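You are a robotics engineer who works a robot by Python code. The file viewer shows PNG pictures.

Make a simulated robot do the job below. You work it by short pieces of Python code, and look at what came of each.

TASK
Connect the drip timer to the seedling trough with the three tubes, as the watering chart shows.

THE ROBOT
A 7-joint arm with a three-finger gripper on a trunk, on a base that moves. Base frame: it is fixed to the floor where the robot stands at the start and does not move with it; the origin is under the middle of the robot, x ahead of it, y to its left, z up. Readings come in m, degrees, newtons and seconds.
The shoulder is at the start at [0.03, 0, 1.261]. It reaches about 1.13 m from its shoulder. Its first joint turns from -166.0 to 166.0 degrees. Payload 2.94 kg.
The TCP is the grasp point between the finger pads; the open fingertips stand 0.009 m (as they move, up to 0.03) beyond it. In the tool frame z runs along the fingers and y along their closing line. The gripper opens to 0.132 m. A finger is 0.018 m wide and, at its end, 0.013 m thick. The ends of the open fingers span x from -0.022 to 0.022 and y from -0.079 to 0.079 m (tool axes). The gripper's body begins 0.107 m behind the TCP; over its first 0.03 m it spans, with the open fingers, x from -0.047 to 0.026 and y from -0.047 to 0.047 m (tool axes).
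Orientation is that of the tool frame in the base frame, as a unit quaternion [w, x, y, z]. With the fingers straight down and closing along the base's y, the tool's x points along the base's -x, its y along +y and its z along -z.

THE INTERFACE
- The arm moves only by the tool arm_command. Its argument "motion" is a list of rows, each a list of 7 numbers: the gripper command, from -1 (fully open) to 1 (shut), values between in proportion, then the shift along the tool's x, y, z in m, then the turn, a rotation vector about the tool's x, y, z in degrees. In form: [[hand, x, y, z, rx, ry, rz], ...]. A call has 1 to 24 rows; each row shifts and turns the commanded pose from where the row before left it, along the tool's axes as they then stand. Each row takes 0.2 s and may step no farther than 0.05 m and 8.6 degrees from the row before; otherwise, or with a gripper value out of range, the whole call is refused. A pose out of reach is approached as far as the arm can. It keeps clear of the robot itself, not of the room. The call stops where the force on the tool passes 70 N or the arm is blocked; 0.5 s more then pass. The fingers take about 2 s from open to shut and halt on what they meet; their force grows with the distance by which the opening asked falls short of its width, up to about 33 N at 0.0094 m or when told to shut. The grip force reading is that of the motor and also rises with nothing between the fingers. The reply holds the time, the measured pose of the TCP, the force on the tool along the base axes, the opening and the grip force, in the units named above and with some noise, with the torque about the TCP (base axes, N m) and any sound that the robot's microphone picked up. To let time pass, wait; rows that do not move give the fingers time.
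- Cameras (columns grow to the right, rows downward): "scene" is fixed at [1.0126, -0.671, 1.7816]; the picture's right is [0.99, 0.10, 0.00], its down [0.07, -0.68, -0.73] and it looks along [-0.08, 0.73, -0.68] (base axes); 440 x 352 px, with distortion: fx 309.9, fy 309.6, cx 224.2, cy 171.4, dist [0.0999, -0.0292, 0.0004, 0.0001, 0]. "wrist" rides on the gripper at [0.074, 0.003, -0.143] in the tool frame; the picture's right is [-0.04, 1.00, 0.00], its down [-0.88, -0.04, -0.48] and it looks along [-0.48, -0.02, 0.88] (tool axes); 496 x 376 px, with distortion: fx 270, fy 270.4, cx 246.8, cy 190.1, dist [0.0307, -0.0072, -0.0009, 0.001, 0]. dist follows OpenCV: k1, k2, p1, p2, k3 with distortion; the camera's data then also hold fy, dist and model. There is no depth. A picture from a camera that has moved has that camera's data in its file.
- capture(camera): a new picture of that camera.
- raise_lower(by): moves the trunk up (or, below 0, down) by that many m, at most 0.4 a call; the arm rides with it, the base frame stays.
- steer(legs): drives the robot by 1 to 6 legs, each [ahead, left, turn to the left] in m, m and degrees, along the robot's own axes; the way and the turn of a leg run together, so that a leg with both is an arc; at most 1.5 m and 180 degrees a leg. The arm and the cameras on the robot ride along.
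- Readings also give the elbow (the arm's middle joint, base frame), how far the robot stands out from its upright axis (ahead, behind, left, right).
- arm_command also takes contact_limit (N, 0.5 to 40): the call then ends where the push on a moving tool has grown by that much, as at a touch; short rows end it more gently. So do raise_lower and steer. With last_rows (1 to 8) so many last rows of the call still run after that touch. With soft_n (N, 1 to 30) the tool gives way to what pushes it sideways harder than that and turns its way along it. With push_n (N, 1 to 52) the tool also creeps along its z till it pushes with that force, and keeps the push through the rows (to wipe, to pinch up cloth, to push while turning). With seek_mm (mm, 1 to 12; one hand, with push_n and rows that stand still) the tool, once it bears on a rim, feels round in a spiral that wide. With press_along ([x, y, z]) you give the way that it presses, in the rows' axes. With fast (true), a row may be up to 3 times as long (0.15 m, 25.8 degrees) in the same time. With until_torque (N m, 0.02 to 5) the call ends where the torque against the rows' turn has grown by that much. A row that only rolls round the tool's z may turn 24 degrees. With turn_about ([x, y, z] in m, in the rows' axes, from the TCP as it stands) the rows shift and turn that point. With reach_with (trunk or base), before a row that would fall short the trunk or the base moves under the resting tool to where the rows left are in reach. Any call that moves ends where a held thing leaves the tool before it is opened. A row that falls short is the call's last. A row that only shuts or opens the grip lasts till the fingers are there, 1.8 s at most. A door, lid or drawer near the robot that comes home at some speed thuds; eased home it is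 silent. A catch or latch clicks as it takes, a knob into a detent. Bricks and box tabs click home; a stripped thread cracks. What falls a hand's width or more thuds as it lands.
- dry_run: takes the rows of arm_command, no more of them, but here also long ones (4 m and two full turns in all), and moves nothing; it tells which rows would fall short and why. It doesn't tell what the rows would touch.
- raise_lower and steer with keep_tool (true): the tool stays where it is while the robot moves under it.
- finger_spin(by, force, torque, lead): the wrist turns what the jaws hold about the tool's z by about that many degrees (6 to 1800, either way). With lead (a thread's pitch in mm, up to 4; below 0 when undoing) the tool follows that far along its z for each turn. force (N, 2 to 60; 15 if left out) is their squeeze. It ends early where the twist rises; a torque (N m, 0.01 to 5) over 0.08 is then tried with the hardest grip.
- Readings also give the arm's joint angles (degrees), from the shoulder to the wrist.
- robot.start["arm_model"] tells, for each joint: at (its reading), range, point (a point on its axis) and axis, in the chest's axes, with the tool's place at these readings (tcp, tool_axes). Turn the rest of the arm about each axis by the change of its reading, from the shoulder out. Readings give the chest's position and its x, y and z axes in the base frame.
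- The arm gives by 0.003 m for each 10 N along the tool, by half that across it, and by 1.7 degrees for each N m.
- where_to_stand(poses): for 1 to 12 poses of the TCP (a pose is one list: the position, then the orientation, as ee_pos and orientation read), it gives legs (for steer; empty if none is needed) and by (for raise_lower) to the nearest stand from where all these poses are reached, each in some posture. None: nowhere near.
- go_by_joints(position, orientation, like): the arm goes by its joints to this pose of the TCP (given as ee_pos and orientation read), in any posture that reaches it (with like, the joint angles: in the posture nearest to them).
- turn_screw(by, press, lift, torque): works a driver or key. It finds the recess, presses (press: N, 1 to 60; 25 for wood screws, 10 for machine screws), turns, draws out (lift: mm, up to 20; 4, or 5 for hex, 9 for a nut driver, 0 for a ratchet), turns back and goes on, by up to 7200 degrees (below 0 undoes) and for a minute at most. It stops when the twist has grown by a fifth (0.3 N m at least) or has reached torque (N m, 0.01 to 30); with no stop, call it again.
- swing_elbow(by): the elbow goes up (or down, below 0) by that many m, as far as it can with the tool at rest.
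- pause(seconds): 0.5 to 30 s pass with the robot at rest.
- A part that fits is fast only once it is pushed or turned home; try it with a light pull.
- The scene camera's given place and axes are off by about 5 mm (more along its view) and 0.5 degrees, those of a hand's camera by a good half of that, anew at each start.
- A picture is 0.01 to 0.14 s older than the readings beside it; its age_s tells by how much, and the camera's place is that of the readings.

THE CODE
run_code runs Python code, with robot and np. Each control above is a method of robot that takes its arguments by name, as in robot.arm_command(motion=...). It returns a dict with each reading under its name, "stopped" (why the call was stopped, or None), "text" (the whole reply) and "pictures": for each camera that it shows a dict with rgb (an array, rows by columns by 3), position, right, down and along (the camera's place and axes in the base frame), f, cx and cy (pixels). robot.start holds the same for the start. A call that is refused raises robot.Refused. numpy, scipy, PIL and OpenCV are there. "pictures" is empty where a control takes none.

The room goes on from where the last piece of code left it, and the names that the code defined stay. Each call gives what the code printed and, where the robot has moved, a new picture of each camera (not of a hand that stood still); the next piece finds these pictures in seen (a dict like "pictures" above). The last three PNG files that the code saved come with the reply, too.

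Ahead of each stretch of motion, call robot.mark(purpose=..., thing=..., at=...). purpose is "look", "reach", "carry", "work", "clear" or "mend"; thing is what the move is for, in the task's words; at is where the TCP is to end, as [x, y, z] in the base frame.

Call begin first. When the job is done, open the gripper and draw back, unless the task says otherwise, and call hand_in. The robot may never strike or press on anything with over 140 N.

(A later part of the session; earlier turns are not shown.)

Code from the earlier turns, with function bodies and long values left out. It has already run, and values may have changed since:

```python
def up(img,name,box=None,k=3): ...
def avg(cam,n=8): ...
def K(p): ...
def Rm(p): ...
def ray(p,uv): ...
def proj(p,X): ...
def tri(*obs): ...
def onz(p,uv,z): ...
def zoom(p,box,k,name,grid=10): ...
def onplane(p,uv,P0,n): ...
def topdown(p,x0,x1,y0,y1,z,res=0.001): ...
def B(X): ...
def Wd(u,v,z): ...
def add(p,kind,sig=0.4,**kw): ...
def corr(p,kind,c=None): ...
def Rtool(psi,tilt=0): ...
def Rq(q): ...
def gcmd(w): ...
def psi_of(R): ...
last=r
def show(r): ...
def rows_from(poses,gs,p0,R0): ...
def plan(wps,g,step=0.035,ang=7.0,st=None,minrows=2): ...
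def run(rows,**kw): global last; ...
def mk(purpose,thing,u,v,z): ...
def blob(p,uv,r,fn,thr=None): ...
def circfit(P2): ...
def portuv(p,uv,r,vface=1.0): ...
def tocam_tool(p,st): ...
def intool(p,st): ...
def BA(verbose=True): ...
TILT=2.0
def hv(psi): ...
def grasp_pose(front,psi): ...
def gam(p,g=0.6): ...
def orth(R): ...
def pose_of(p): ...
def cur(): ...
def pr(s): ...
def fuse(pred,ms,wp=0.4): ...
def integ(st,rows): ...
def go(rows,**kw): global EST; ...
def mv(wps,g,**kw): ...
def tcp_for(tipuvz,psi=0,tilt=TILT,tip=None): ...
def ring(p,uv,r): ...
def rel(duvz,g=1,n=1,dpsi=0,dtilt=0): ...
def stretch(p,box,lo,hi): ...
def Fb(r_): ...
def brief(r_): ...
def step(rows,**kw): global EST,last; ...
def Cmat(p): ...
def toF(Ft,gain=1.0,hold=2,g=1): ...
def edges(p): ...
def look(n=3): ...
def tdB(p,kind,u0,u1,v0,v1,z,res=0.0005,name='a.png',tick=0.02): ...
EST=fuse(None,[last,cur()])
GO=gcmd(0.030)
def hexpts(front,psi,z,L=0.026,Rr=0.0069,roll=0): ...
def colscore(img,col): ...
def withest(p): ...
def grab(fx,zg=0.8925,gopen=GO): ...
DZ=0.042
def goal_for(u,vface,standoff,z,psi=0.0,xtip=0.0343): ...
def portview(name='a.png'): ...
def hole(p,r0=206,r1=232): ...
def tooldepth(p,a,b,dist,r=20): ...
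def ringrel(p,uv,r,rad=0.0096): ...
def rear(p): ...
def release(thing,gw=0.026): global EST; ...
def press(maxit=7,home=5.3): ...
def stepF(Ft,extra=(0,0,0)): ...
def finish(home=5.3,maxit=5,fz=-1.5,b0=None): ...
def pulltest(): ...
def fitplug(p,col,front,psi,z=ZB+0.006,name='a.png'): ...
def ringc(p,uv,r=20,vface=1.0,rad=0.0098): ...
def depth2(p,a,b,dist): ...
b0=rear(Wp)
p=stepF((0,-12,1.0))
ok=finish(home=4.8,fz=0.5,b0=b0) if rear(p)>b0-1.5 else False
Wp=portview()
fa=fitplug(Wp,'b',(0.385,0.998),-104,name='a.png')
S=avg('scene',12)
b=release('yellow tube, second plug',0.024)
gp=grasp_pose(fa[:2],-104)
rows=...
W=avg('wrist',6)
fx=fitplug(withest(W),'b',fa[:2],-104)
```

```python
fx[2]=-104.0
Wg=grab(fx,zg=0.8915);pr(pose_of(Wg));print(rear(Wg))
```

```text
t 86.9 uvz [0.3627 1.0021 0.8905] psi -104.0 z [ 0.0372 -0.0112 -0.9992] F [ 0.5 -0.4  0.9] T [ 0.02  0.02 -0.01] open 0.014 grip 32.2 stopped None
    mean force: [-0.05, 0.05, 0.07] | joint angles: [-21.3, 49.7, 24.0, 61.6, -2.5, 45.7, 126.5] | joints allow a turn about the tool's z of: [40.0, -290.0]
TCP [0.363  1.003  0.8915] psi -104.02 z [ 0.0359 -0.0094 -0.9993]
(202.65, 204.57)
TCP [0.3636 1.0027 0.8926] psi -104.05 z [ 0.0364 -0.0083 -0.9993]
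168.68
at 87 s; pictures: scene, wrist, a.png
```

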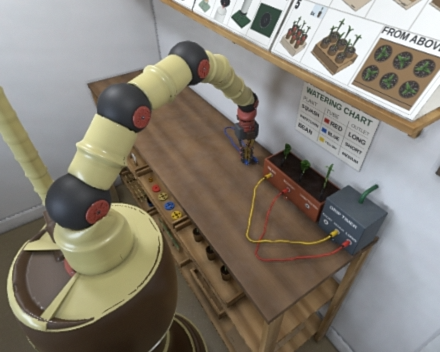

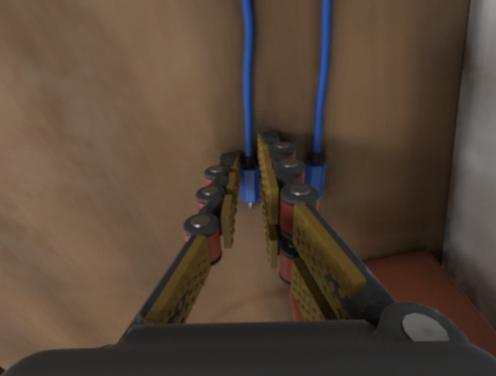

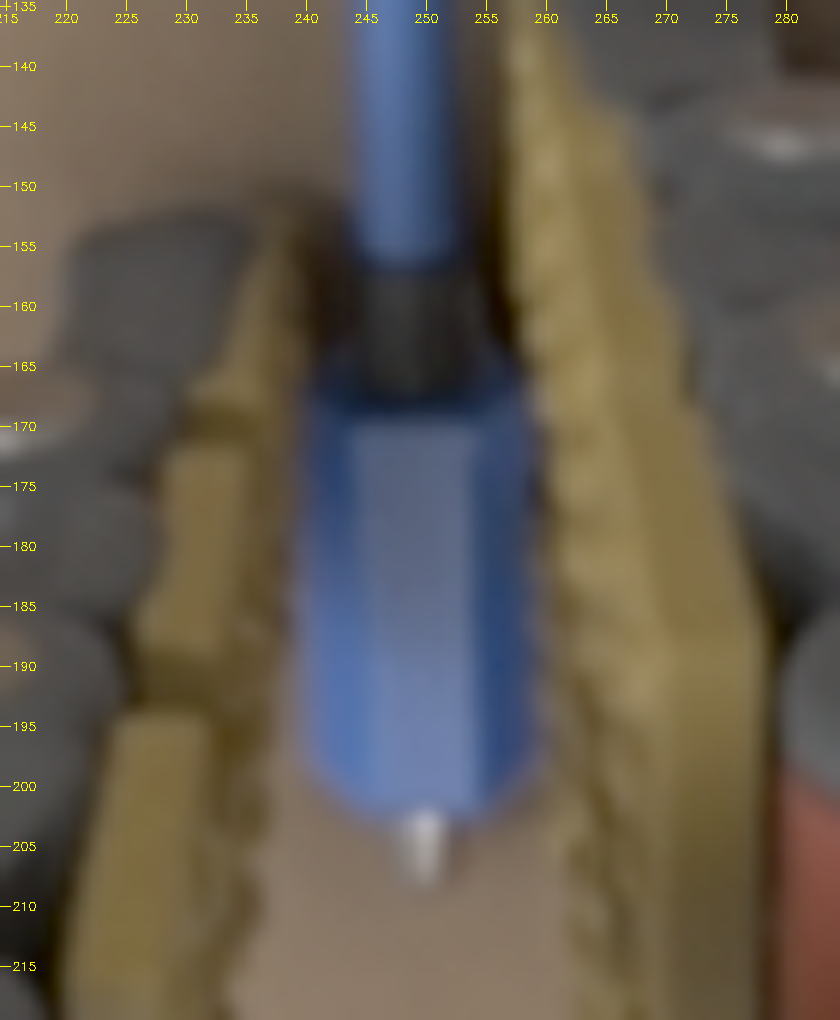

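```python
zgrasp=EST['ee_pos'][2]
goal=goal_for(0.729,1.001,0.007,zgrasp+DZ+0.0005,psi=0.0);print(goal)
mk('carry','blue tube, first plug, to the SWEETCORN port',goal[0],goal[1]+0.016,goal[2])
rows=plan([(0.364,0.995,0.925,-98,TILT),(0.385,0.955,0.965,-60,TILT),(0.44,0.94,0.985,-27,TILT),(0.55,0.935,0.99,-7,TILT),(0.68,0.93,0.975,0,TILT),(0.726,0.937,0.942,0,TILT),goal],1,st=EST,step=0.033,ang=7.3)
print(len(rows),robot.dry_run(motion=rows[:24])['text'])
go(rows)
Wp=portview();print(hole(Wp),edges(Wp),rear(Wp))
S=avg('scene',12)
tdB(S,'s',0.2,0.98,0.6,1.1,0.867,res=0.0006,tick=0.04,name='c.png')
```

```text
(0.729, 0.9587999999999999, np.float64(0.9340198634771528), 0.0, 2.0)
22 every row is in reach
t 92.4 uvz [0.7298 0.9574 0.9351] psi -0.5 z [ 0.0032  0.0372 -0.9993] F [ 0.6 -0.5  0.1] T [ 0.05  0.03 -0.04] open 0.014 grip 32.9 stopped None
    joint angles: [10.4, 33.1, 30.7, 78.6, 0.4, 35.1, -11.0] | joints allow a turn about the tool's z of: [180.0, -160.0]
TCP [0.7297 0.9582 0.9349] psi -0.27 z [ 0.0023  0.0356 -0.9994]
(np.float64(252.6648703713631), np.float64(215.2039152617765)) (201.86, 213.51) 167.25
at 92 s; pictures: scene, wrist, a.png, c.png
```

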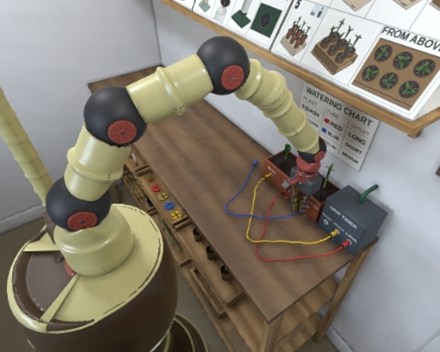

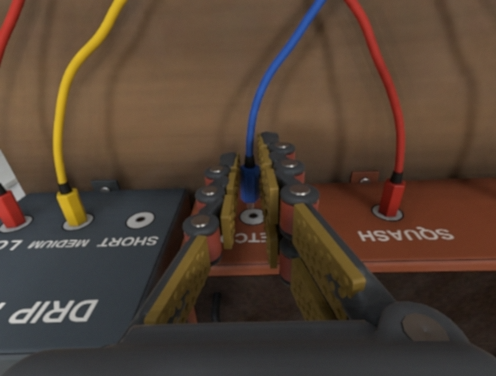

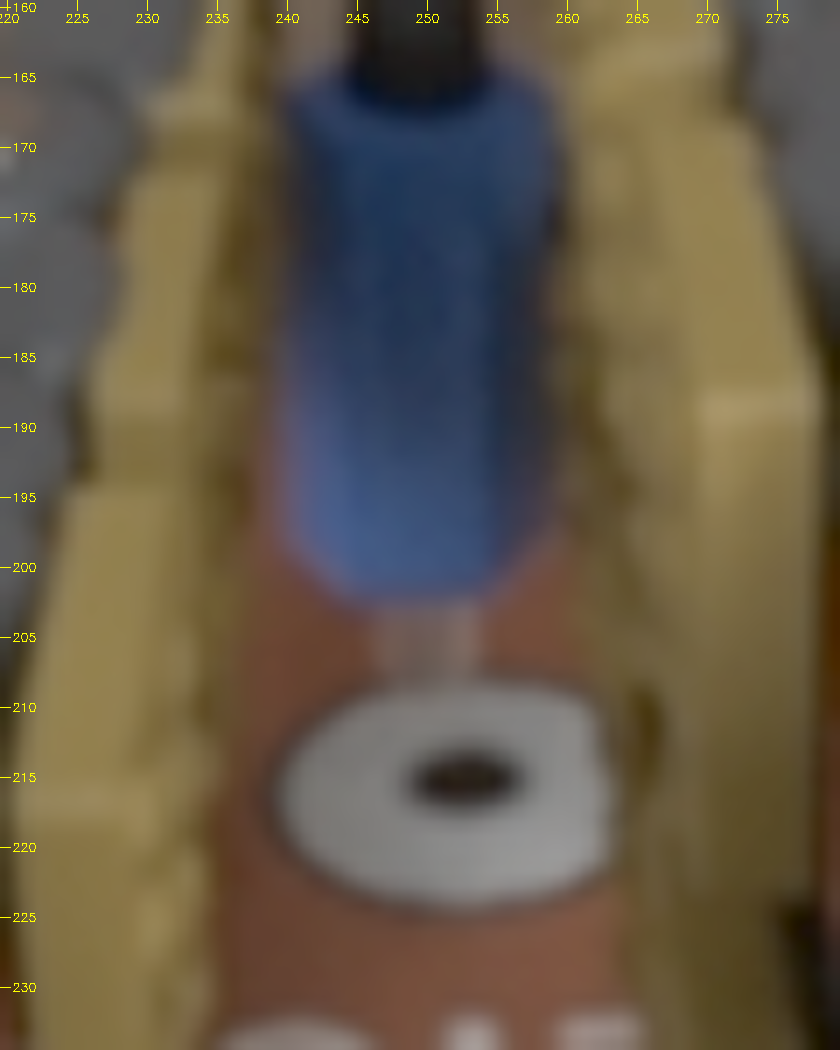

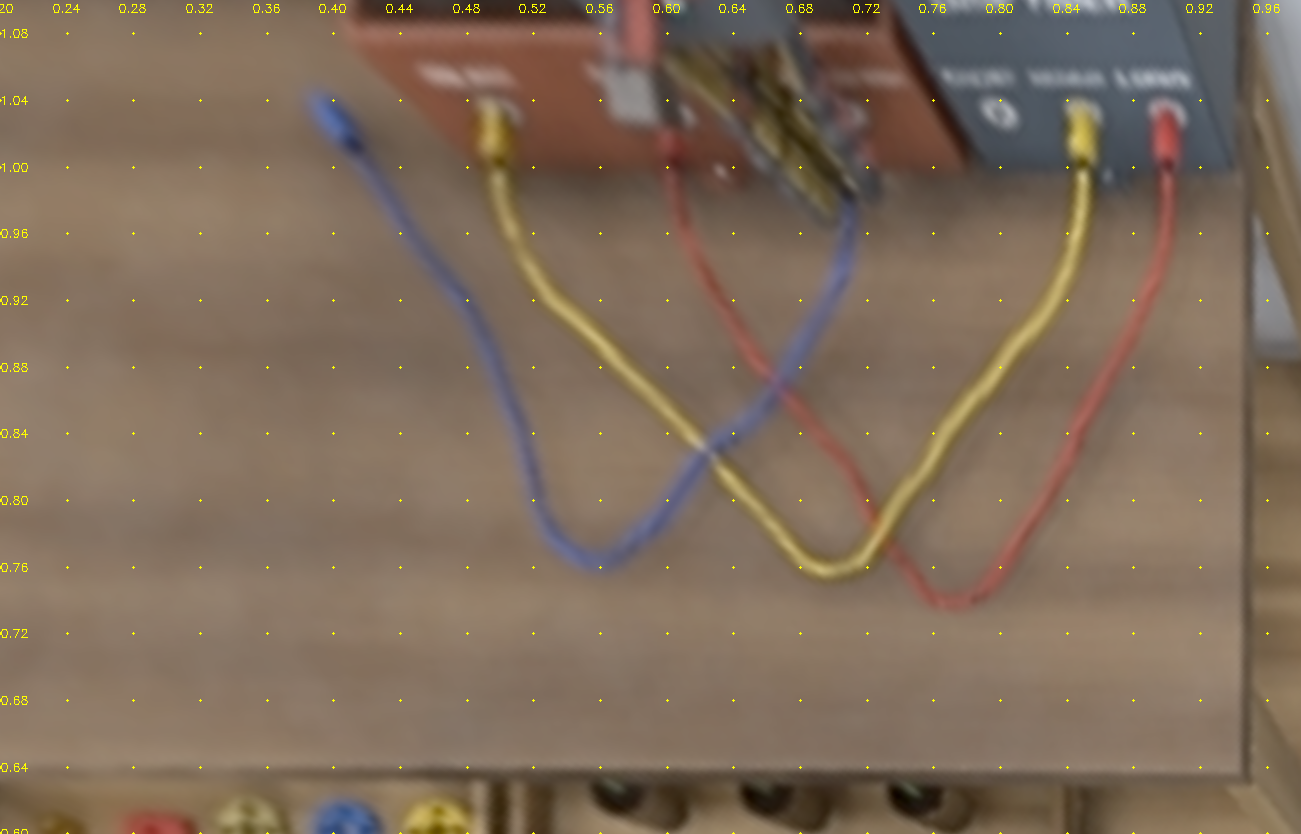

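```python
print(depth2(Wp,(252.4,215.8),(388,213),0.09975))
print(depth2(Wp,(141,219),(388,213),0.1866))
pr(pose_of(Wp));WpCorn=Wp
```

```text
(array([253.3828, 215.8911]), np.float64(0.009800621485514069), np.float64(0.36607142857142855)) (array([386.8787, 212.1021]), np.float64(0.009391316484773033), np.float64(0.24719101123595505))
(array([-0.0014,  0.0442, -0.0273]), array([-0.1012,  0.0447, -0.0273]))
(array([139.8499, 219.3162]), np.float64(0.00980703094272878), np.float64(0.4632768361581921)) (array([386.8787, 212.1021]), np.float64(0.009391316484773033), np.float64(0.24719101123595505))
(array([ 0.0859,  0.0432, -0.0265]), array([-0.1007,  0.0441, -0.0265]))
TCP [0.7303 0.9585 0.9356] psi -0.31 z [ 0.0033  0.0346 -0.9994]
at 92 s; pictures: none, as the robot has not moved
```

```python
mk('work','blue tube, first plug, into the SWEETCORN port',0.729,0.976,0.9335)
go(rel((-0.0015,0.003,-0.0012),dpsi=0.6)+rel((0,0.012,0),n=4),contact_limit=4)
Wp=portview('c.png');f,r_=edges(Wp);b0=rear(Wp);print(f,b0,r_-f)
ok=False
if last['stopped'] and r_-f<11.8:
    p=stepF((0,-12,1.0))
    ok=finish(home=4.8,fz=0.5,b0=b0) if rear(p)>b0-1.5 else False
    print(ok);Wp=portview('b.png')
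    if ok: print(pulltest())
Wp=portview()
```

```text
t 93.9 uvz [0.7281 0.9682 0.9336] psi 0.3 z [ 0.0042  0.0347 -0.9994] F [ 2.4 -0.1  0.1] T [ 0.01 -0.06 -0.09] open 0.014 grip 33.6 stopped stopped in row 5: the force on the tool changed by as much as was asked; the commanded pose now lies on the row's line, as far along as the tool got
    joint angles: [10.0, 34.4, 30.2, 77.2, 0.3, 35.9, -11.2] | joints allow a turn about the tool's z of: [180.0, -160.0] | stopped in row 5: the force on the tool changed by as much as was asked; the commanded pose now lies on the row's line, as far along as the tool got
TCP [0.7281 0.968  0.9335] psi 0.30 z [ 0.0038  0.0337 -0.9994]
202.62 166.35 13.060000000000002
at 94 s; pictures: scene, wrist, c.png, a.png
```

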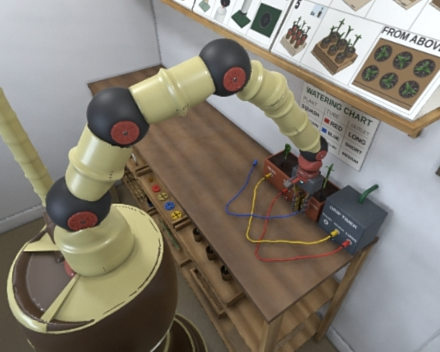

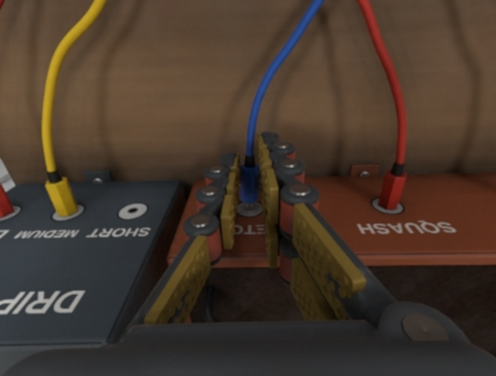

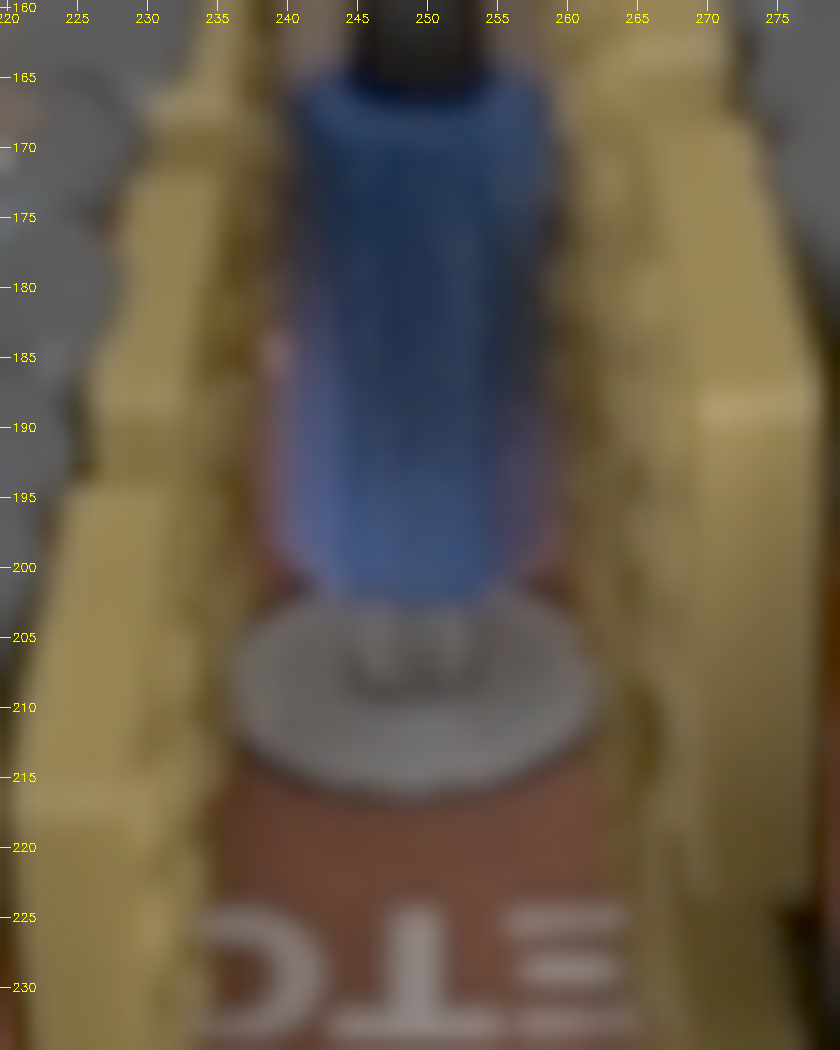

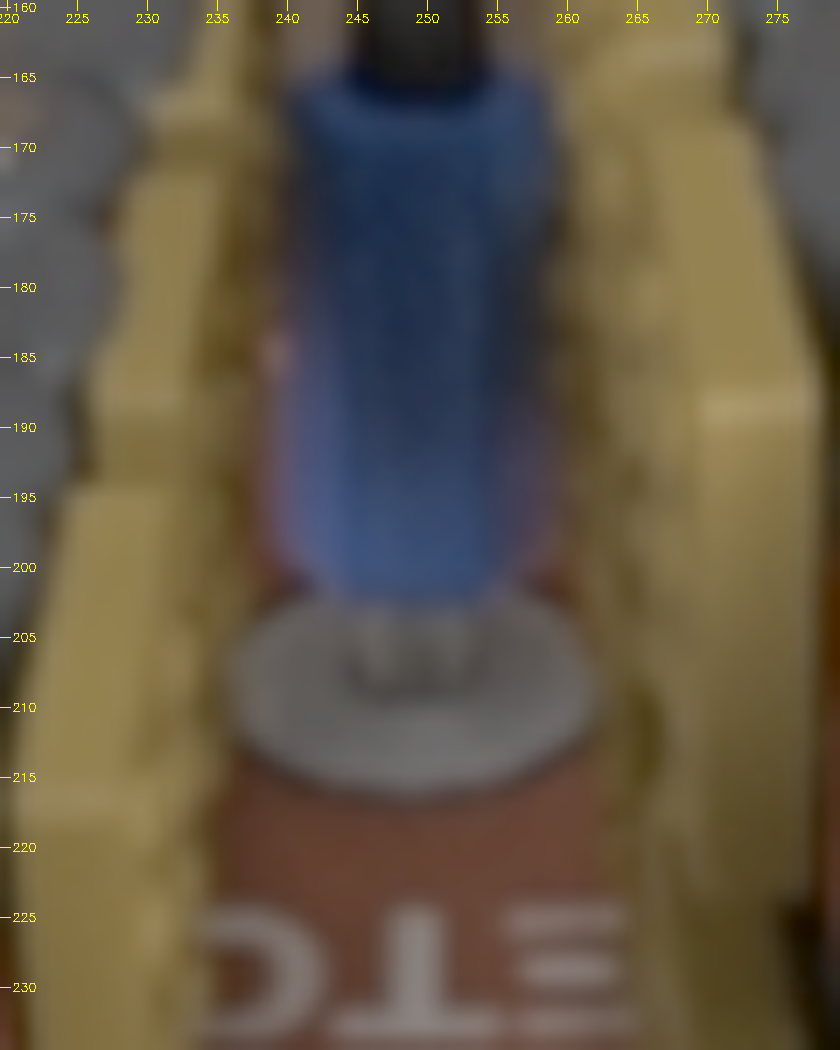

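```python
p=stepF((0,-7,-2.5),(0,0.001,0.0005))
f,r_=edges(p)
if rear(p)>b0-1:
    p=stepF((0,-12,-3),(0,0.0008,0.0003))
Wp=portview()
```

```text
t 94.6 [0.7284 0.9672 0.9338] F [ 1.  -5.1 -3.6] T [-0.25 -0.03 -0.02] 0.014 []
   front 202.55 rear 167.12 diff 10.19
t 95.1 [0.7295 0.9708 0.9347] F [-0.1 -8.4 -4.3] T [-0.3  -0.   -0.02] 0.014 []
   front 202.39 rear 167.24 diff 8.22
at 95 s; pictures: scene, wrist, a.png
```

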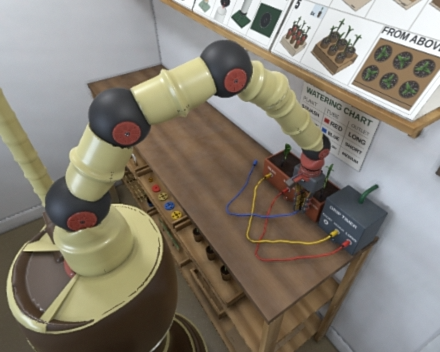

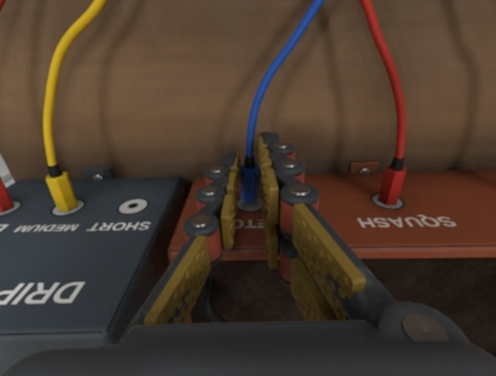

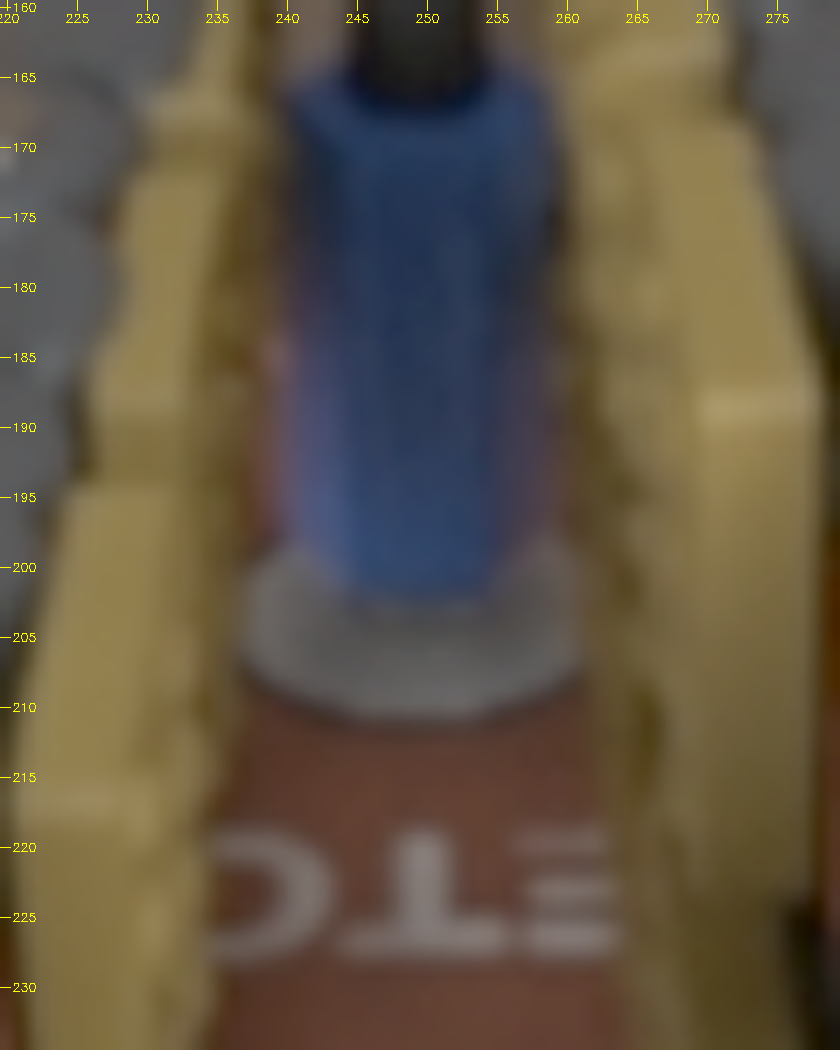

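```python
ok=finish(home=4.8,fz=-0.5);print(ok);Wp=portview('b.png')
if ok: print(pulltest())
Wp=portview()
S=avg('scene',12)
tdB(S,'s',0.34,0.5,0.95,1.09,0.867,res=0.00015,name='c.png')
```

```text
t 95.6 [0.7282 0.9726 0.9348] F [  0.1 -11.9  -3.2] T [-0.4   0.03  0.03] 0.014 []
   front 202.47 rear 167.45 diff 6.64
t 96.0 [0.7294 0.9749 0.9361] F [ -1.4 -11.6  -3.8] T [-0.38  0.08  0.02] 0.014 []
   front 201.82 rear 167.24 diff 3.07
t 96.5 [0.7293 0.9749 0.9362] F [  0.5 -16.8  -0.1] T [-0.39 -0.03  0.02] 0.014 []
   front 201.85 rear 167.16 diff 3.00
True
t 97.2 [0.7291 0.9752 0.9353] F [-2.  -1.7 -1.2] T [-0.03  0.04  0.04] 0.014 []
t 97.8 [0.7297 0.9737 0.9339] F [-0.2  7.8  2.3] T [0.3  0.   0.02] 0.014 []
   front 201.92 ring 205.49 was 204.84 diff 3.57
True
at 98 s; pictures: scene, wrist, b.png, a.png, c.png
```

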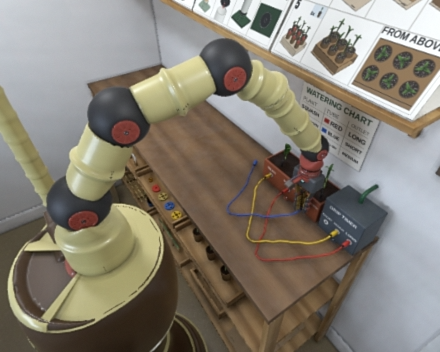

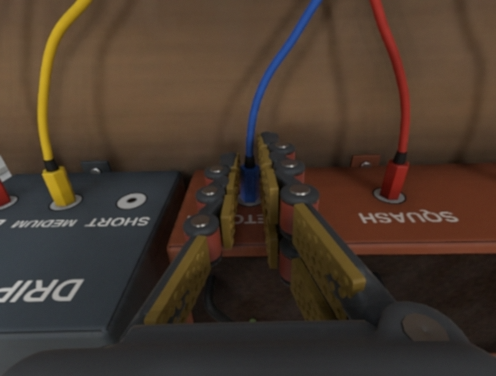

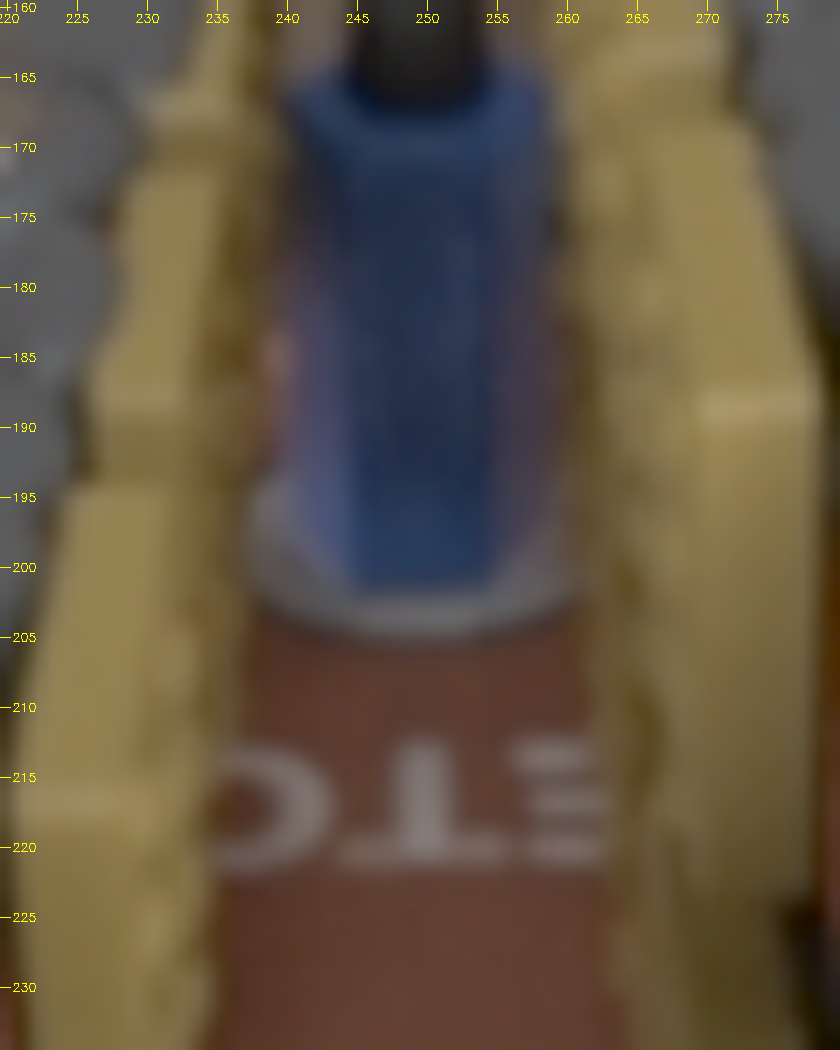

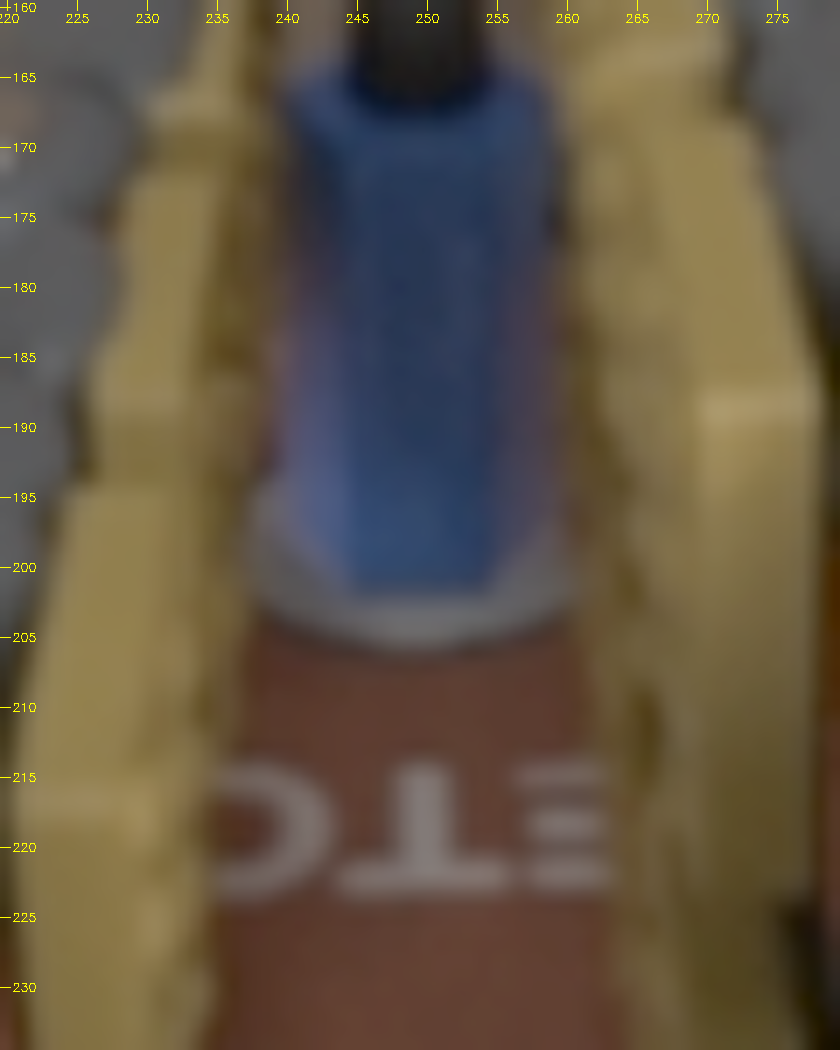

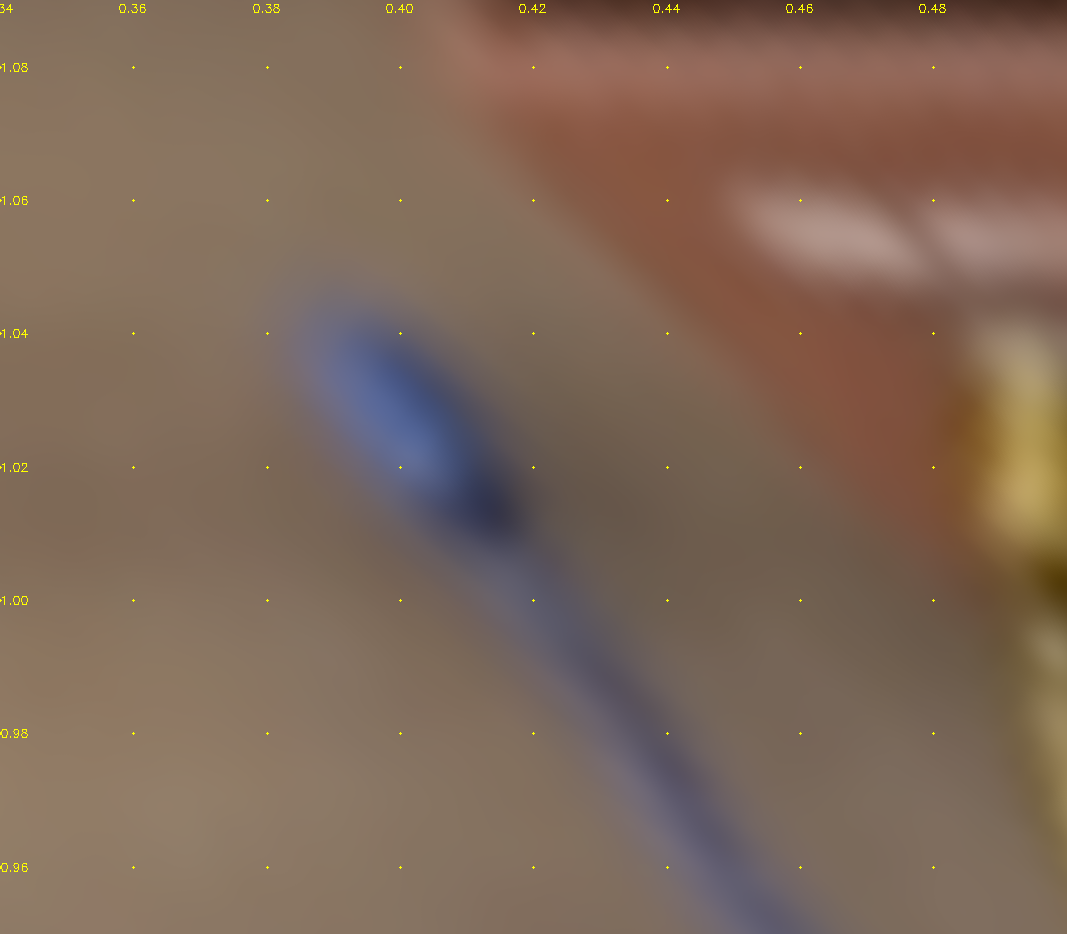

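```python
b=release('blue tube, first plug',0.024)
gp=grasp_pose((0.3925,1.0385),35);print(gp)
mk('reach','blue tube, second plug',*gp[:3])
rows=plan([(b[0],b[1]-0.012,b[2]+0.027,0,TILT),(0.66,0.935,0.975,5,TILT),(0.46,0.93,0.975,25,TILT),(0.41,0.985,0.95,35,TILT),(gp[0],gp[1],0.915,gp[3],TILT)],lambda s: gcmd(0.024) if s<0.2 else GO,st=EST,ang=7.5)
print(len(rows),robot.dry_run(motion=rows)['text'])
go(rows)
W=avg('wrist',6);pr(pose_of(W));fx=fitplug(withest(W),'b',(0.3925,1.0385),35)
```

```text
t 99.9 uvz [0.7287 0.9743 0.9344] psi 0.4 z [-0.0023  0.0519 -0.9986] F [ 0.1  0.  -0.2] T [0.02 0.04 0.  ] open 0.0244 grip 0.1 stopped None
    mean force: [0.26, 0.71, -0.43] | joint angles: [10.2, 34.7, 30.1, 76.6, 1.1, 35.3, -12.2] | joints allow a turn about the tool's z of: [180.0, -160.0]
TCP [0.7295 0.9745 0.9339] psi 0.41 z [-0.0016  0.0518 -0.9987]
(np.float64(0.4081528649078688), np.float64(1.0161453921820236), 0.8925, 35, 2.0)
14 every row is in reach
t 103.7 uvz [0.4059 1.0108 0.9099] psi 35.1 z [-0.0154  0.0127 -0.9998] F [-0.5  0.8 -0.3] T [-0.02  0.03  0.03] open 0.0301 grip 0.1 stopped None
    joint angles: [-16.8, 45.2, 25.7, 65.0, 1.0, 42.7, -19.7] | joints allow a turn about the tool's z of: [190.0, -150.0]
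TCP [0.4067 1.0125 0.9115] psi 35.11 z [-0.0163  0.0169 -0.9997]
TCP [0.4062 1.011  0.9102] psi 35.19 z [-0.014   0.011  -0.9998]
plug front [ 0.3933  1.0406 33.    ]
at 104 s; pictures: scene, wrist, a.png
```

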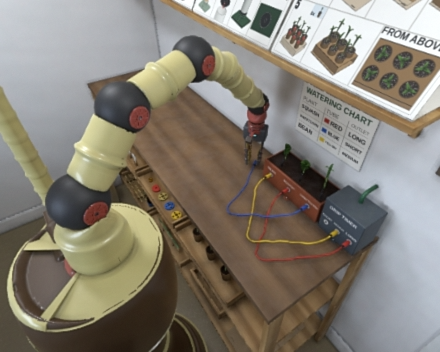

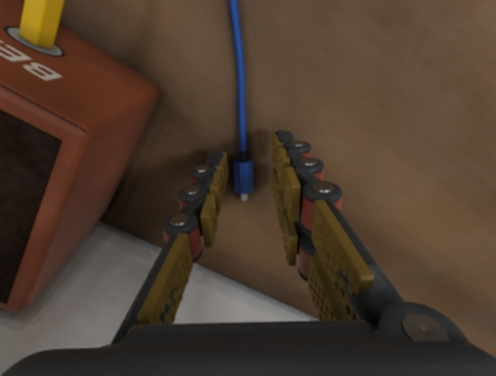

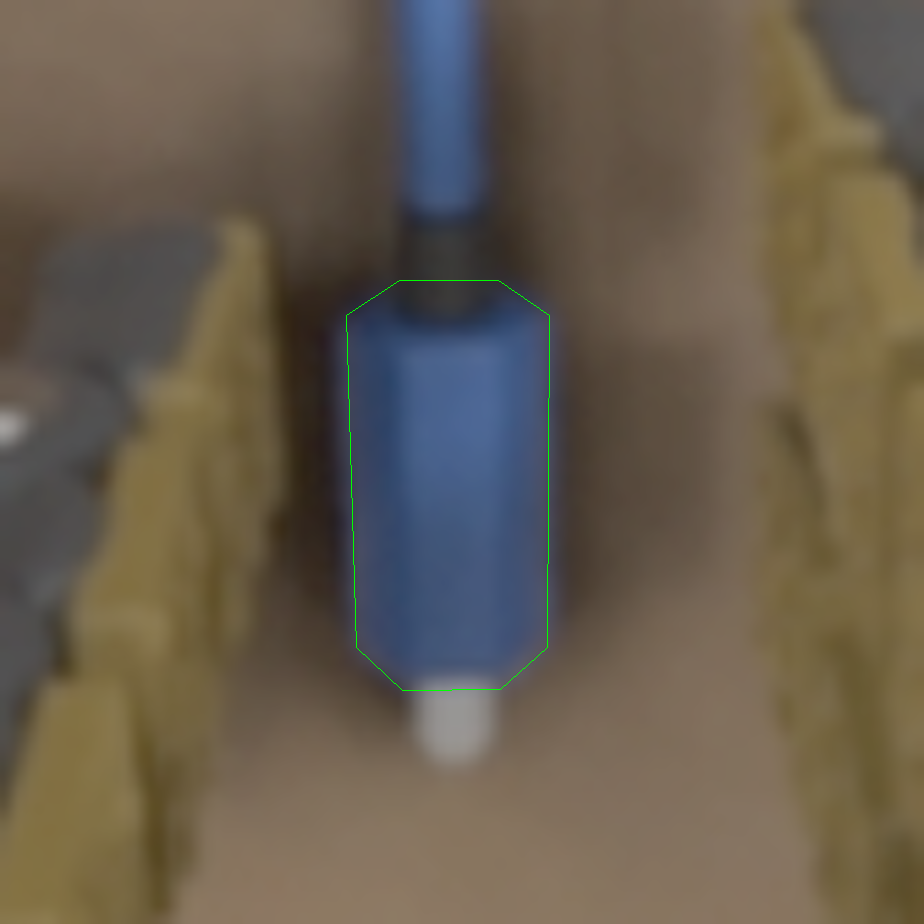

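```python
zoom(gam(W),(0,0,90,90),10,'c.png',10)
EST=fuse(None,[last,pose_of(W)]);pr(EST)
fx=fitplug(withest(W),'b',fx[:2],fx[2],name='b.png')
BACK=0.0268
Wg=grab(fx,zg=0.8918);pr(pose_of(Wg));print(rear(Wg))
```

```text
TCP [0.4061 1.0109 0.91  ] psi 35.15 z [-0.0147  0.0119 -0.9998]
plug front [ 0.3931  1.0382 33.    ]
t 105.8 uvz [0.4105 1.0147 0.8921] psi 33.2 z [-0.0204  0.0253 -0.9995] F [-0.5  0.5  0.4] T [ 0.   -0.01  0.01] open 0.014 grip 33.1 stopped None
    mean force: [0.19, -0.09, -0.11] | joint angles: [-16.4, 46.6, 26.2, 64.4, 1.3, 40.6, -18.5] | joints allow a turn about the tool's z of: [190.0, -150.0]
TCP [0.4099 1.015  0.8928] psi 33.15 z [-0.0205  0.026  -0.9995]
(202.7, 210.39)
TCP [0.4109 1.0151 0.8943] psi 33.20 z [-0.0219  0.0238 -0.9995]
170.24
at 106 s; pictures: scene, wrist, c.png, b.png, a.png
```

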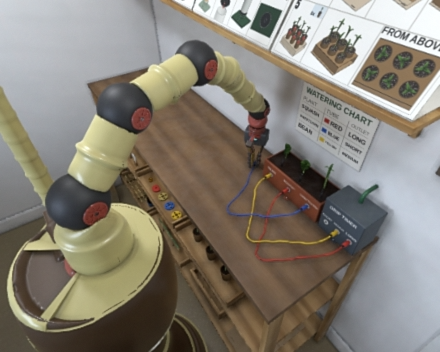

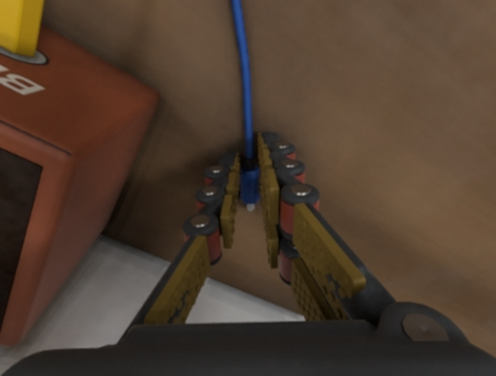

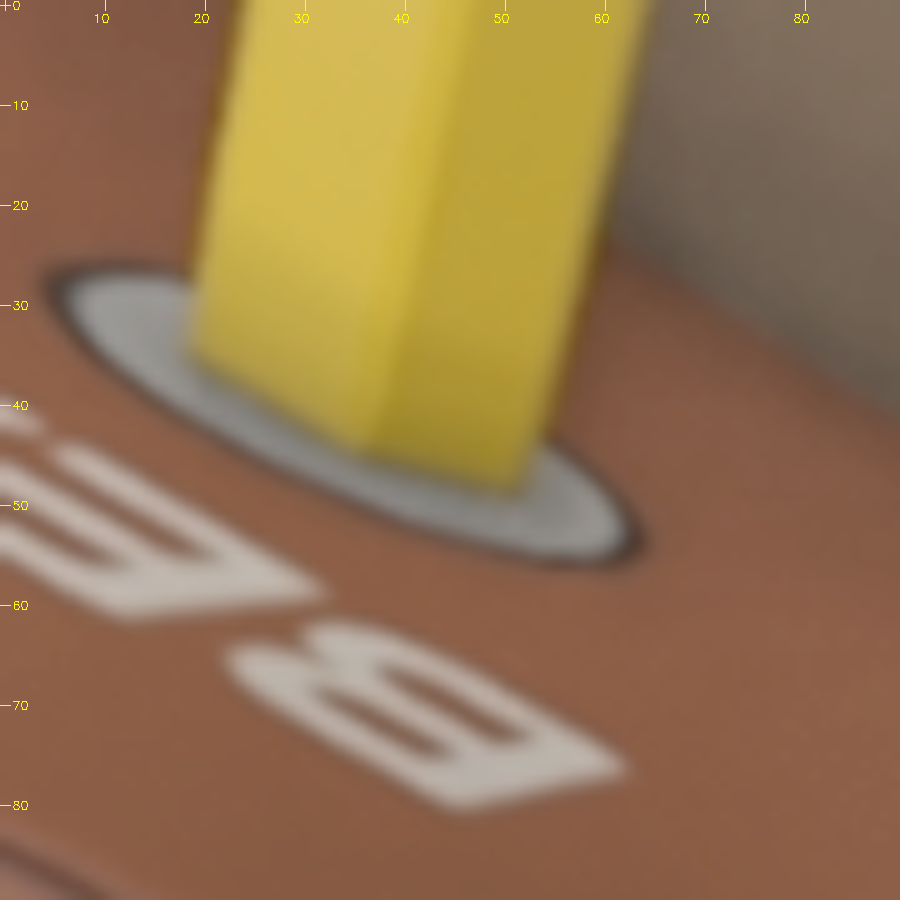

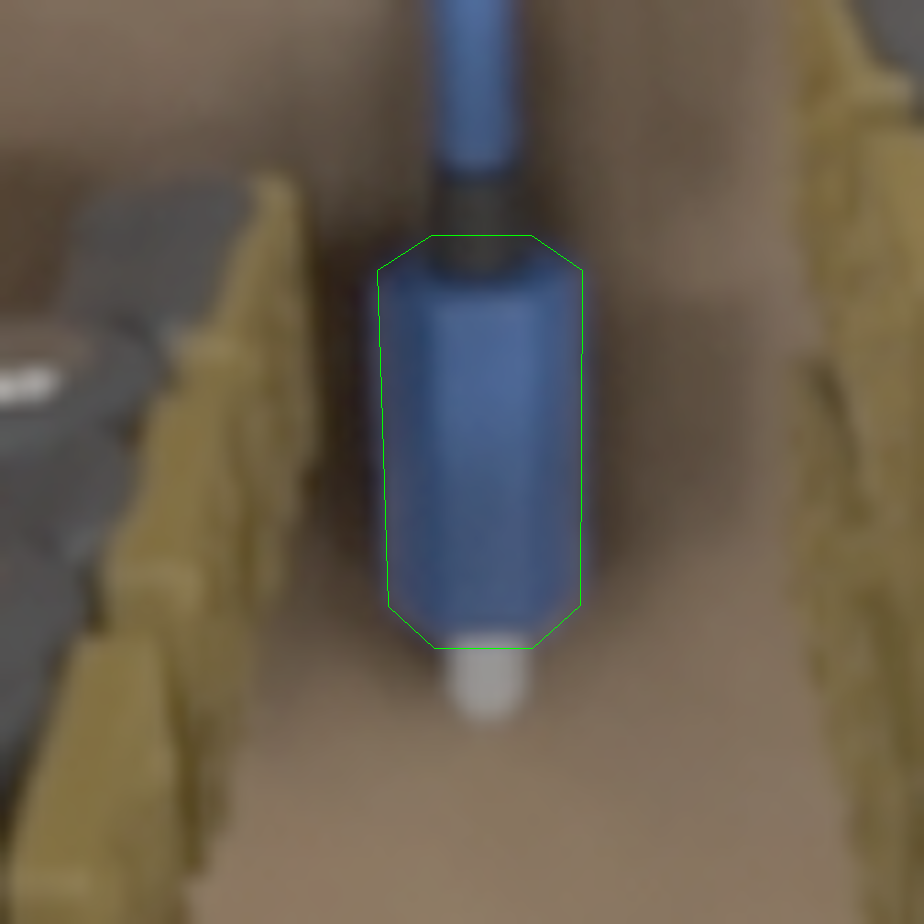

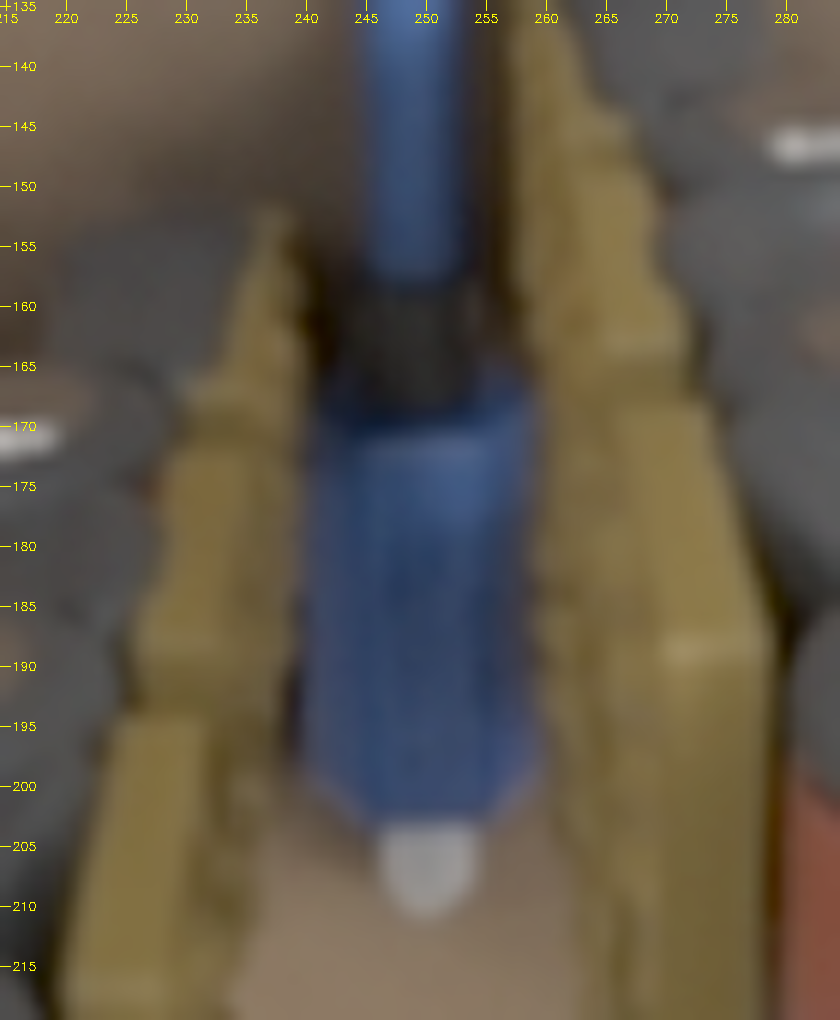

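```python
zgrasp=EST['ee_pos'][2]
goal=goal_for(0.8166,1.000,0.008,zgrasp+DZ+0.0005,psi=0.3);print(goal)
mk('carry','blue tube, second plug, to the SHORT outlet',goal[0],goal[1]+0.017,goal[2])
rows=plan([(0.412,1.006,0.925,33,TILT),(0.425,0.96,0.97,25,TILT),(0.50,0.938,0.99,12,TILT),(0.65,0.938,0.99,3,TILT),(0.78,0.936,0.975,0.3,TILT),(0.814,0.938,0.943,0.3,TILT),goal],1,st=EST,step=0.03,ang=7.3)
print(len(rows),robot.dry_run(motion=rows[:24])['text'])
go(rows)
Wp=portview();print(hole(Wp),edges(Wp),rear(Wp));WpShort=Wp;pr(pose_of(Wp))
S=avg('scene',12)
tdB(S,'s',0.4,0.98,0.6,1.1,0.867,res=0.0006,tick=0.04,name='c.png')
```

```text
(0.8166, 0.9568, np.float64(0.9352859365353754), 0.3, 2.0)
19 every row is in reach
t 110.7 uvz [0.8156 0.9561 0.9356] psi 0.1 z [-0.0075  0.0432 -0.999 ] F [-0.3  0.5 -1. ] T [-0.01  0.06 -0.03] open 0.014 grip 33.3 stopped None
    joint angles: [18.0, 35.0, 30.3, 75.1, 1.9, 37.1, -20.2] | joints allow a turn about the tool's z of: [190.0, -150.0]
TCP [0.8163 0.9565 0.9361] psi 0.15 z [-0.0043  0.0399 -0.9992]
(np.float64(249.5722299398629), np.float64(215.50718065532078)) (203.61, 213.54) 168.36
TCP [0.8167 0.9565 0.9373] psi 0.09 z [-0.0045  0.0407 -0.9992]
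at 111 s; pictures: scene, wrist, a.png, c.png
```

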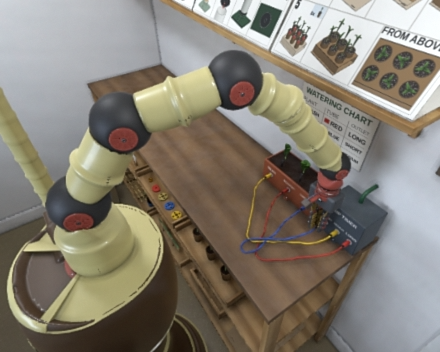

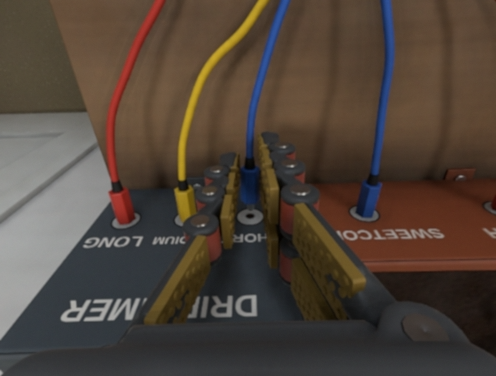

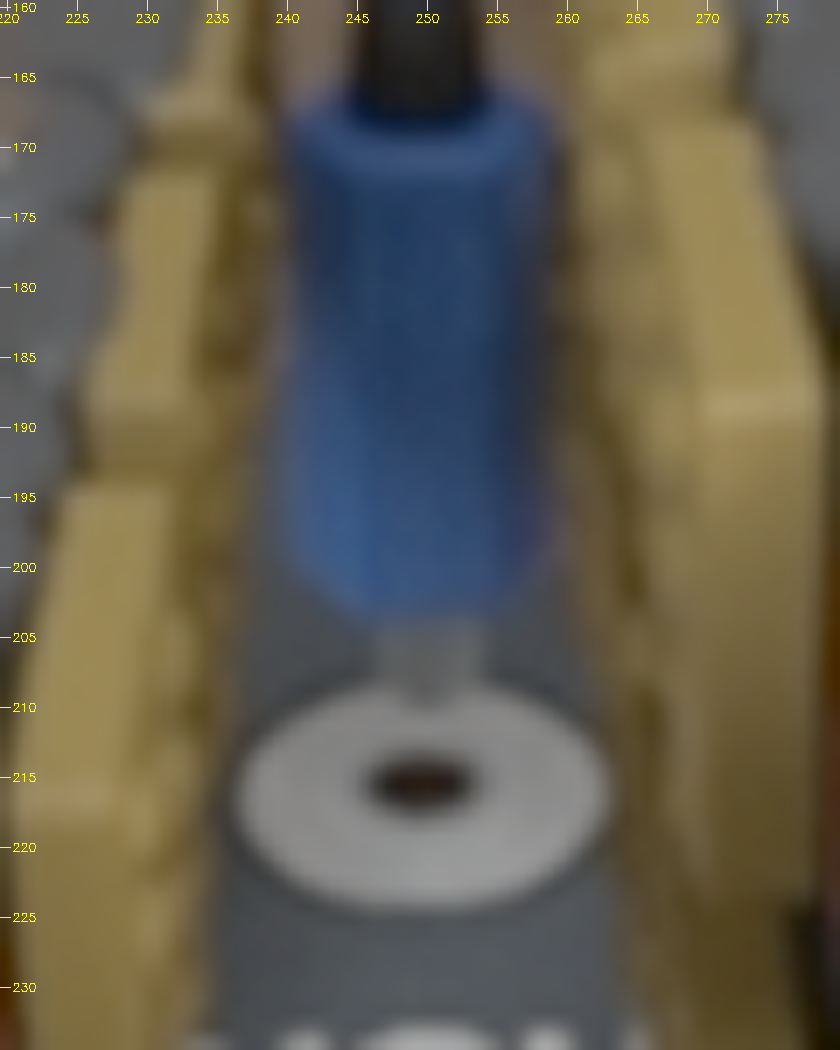

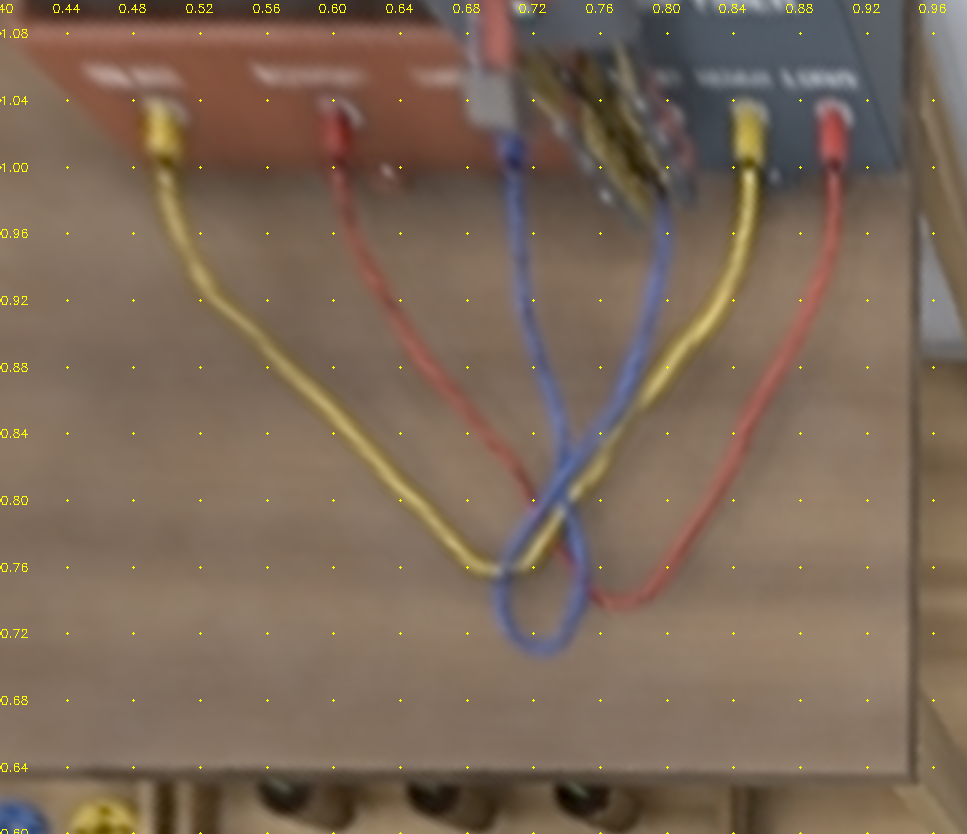

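```python
print(depth2(Wp,(126,220),(365,213),0.1832))
print(depth2(Wp,(126,220),(249.7,216.2),0.0957))
```

```text
(array([125.4518, 219.9053]), np.float64(0.009699855574108567), np.float64(0.22899159663865545)) (array([363.7053, 213.01  ]), np.float64(0.009613341597395375), np.float64(0.28132387706855794))
(array([ 0.0974,  0.0452, -0.0284]), array([-0.0858,  0.0459, -0.0284]))
(array([125.4518, 219.9053]), np.float64(0.009699855574108567), np.float64(0.22899159663865545)) (array([249.7852, 216.1863]), np.float64(0.009815626610686166), np.float64(0.415041782729805))
(array([ 0.0965,  0.0442, -0.027 ]), array([ 0.0008,  0.0445, -0.027 ]))
at 111 s; pictures: none, as the robot has not moved
```

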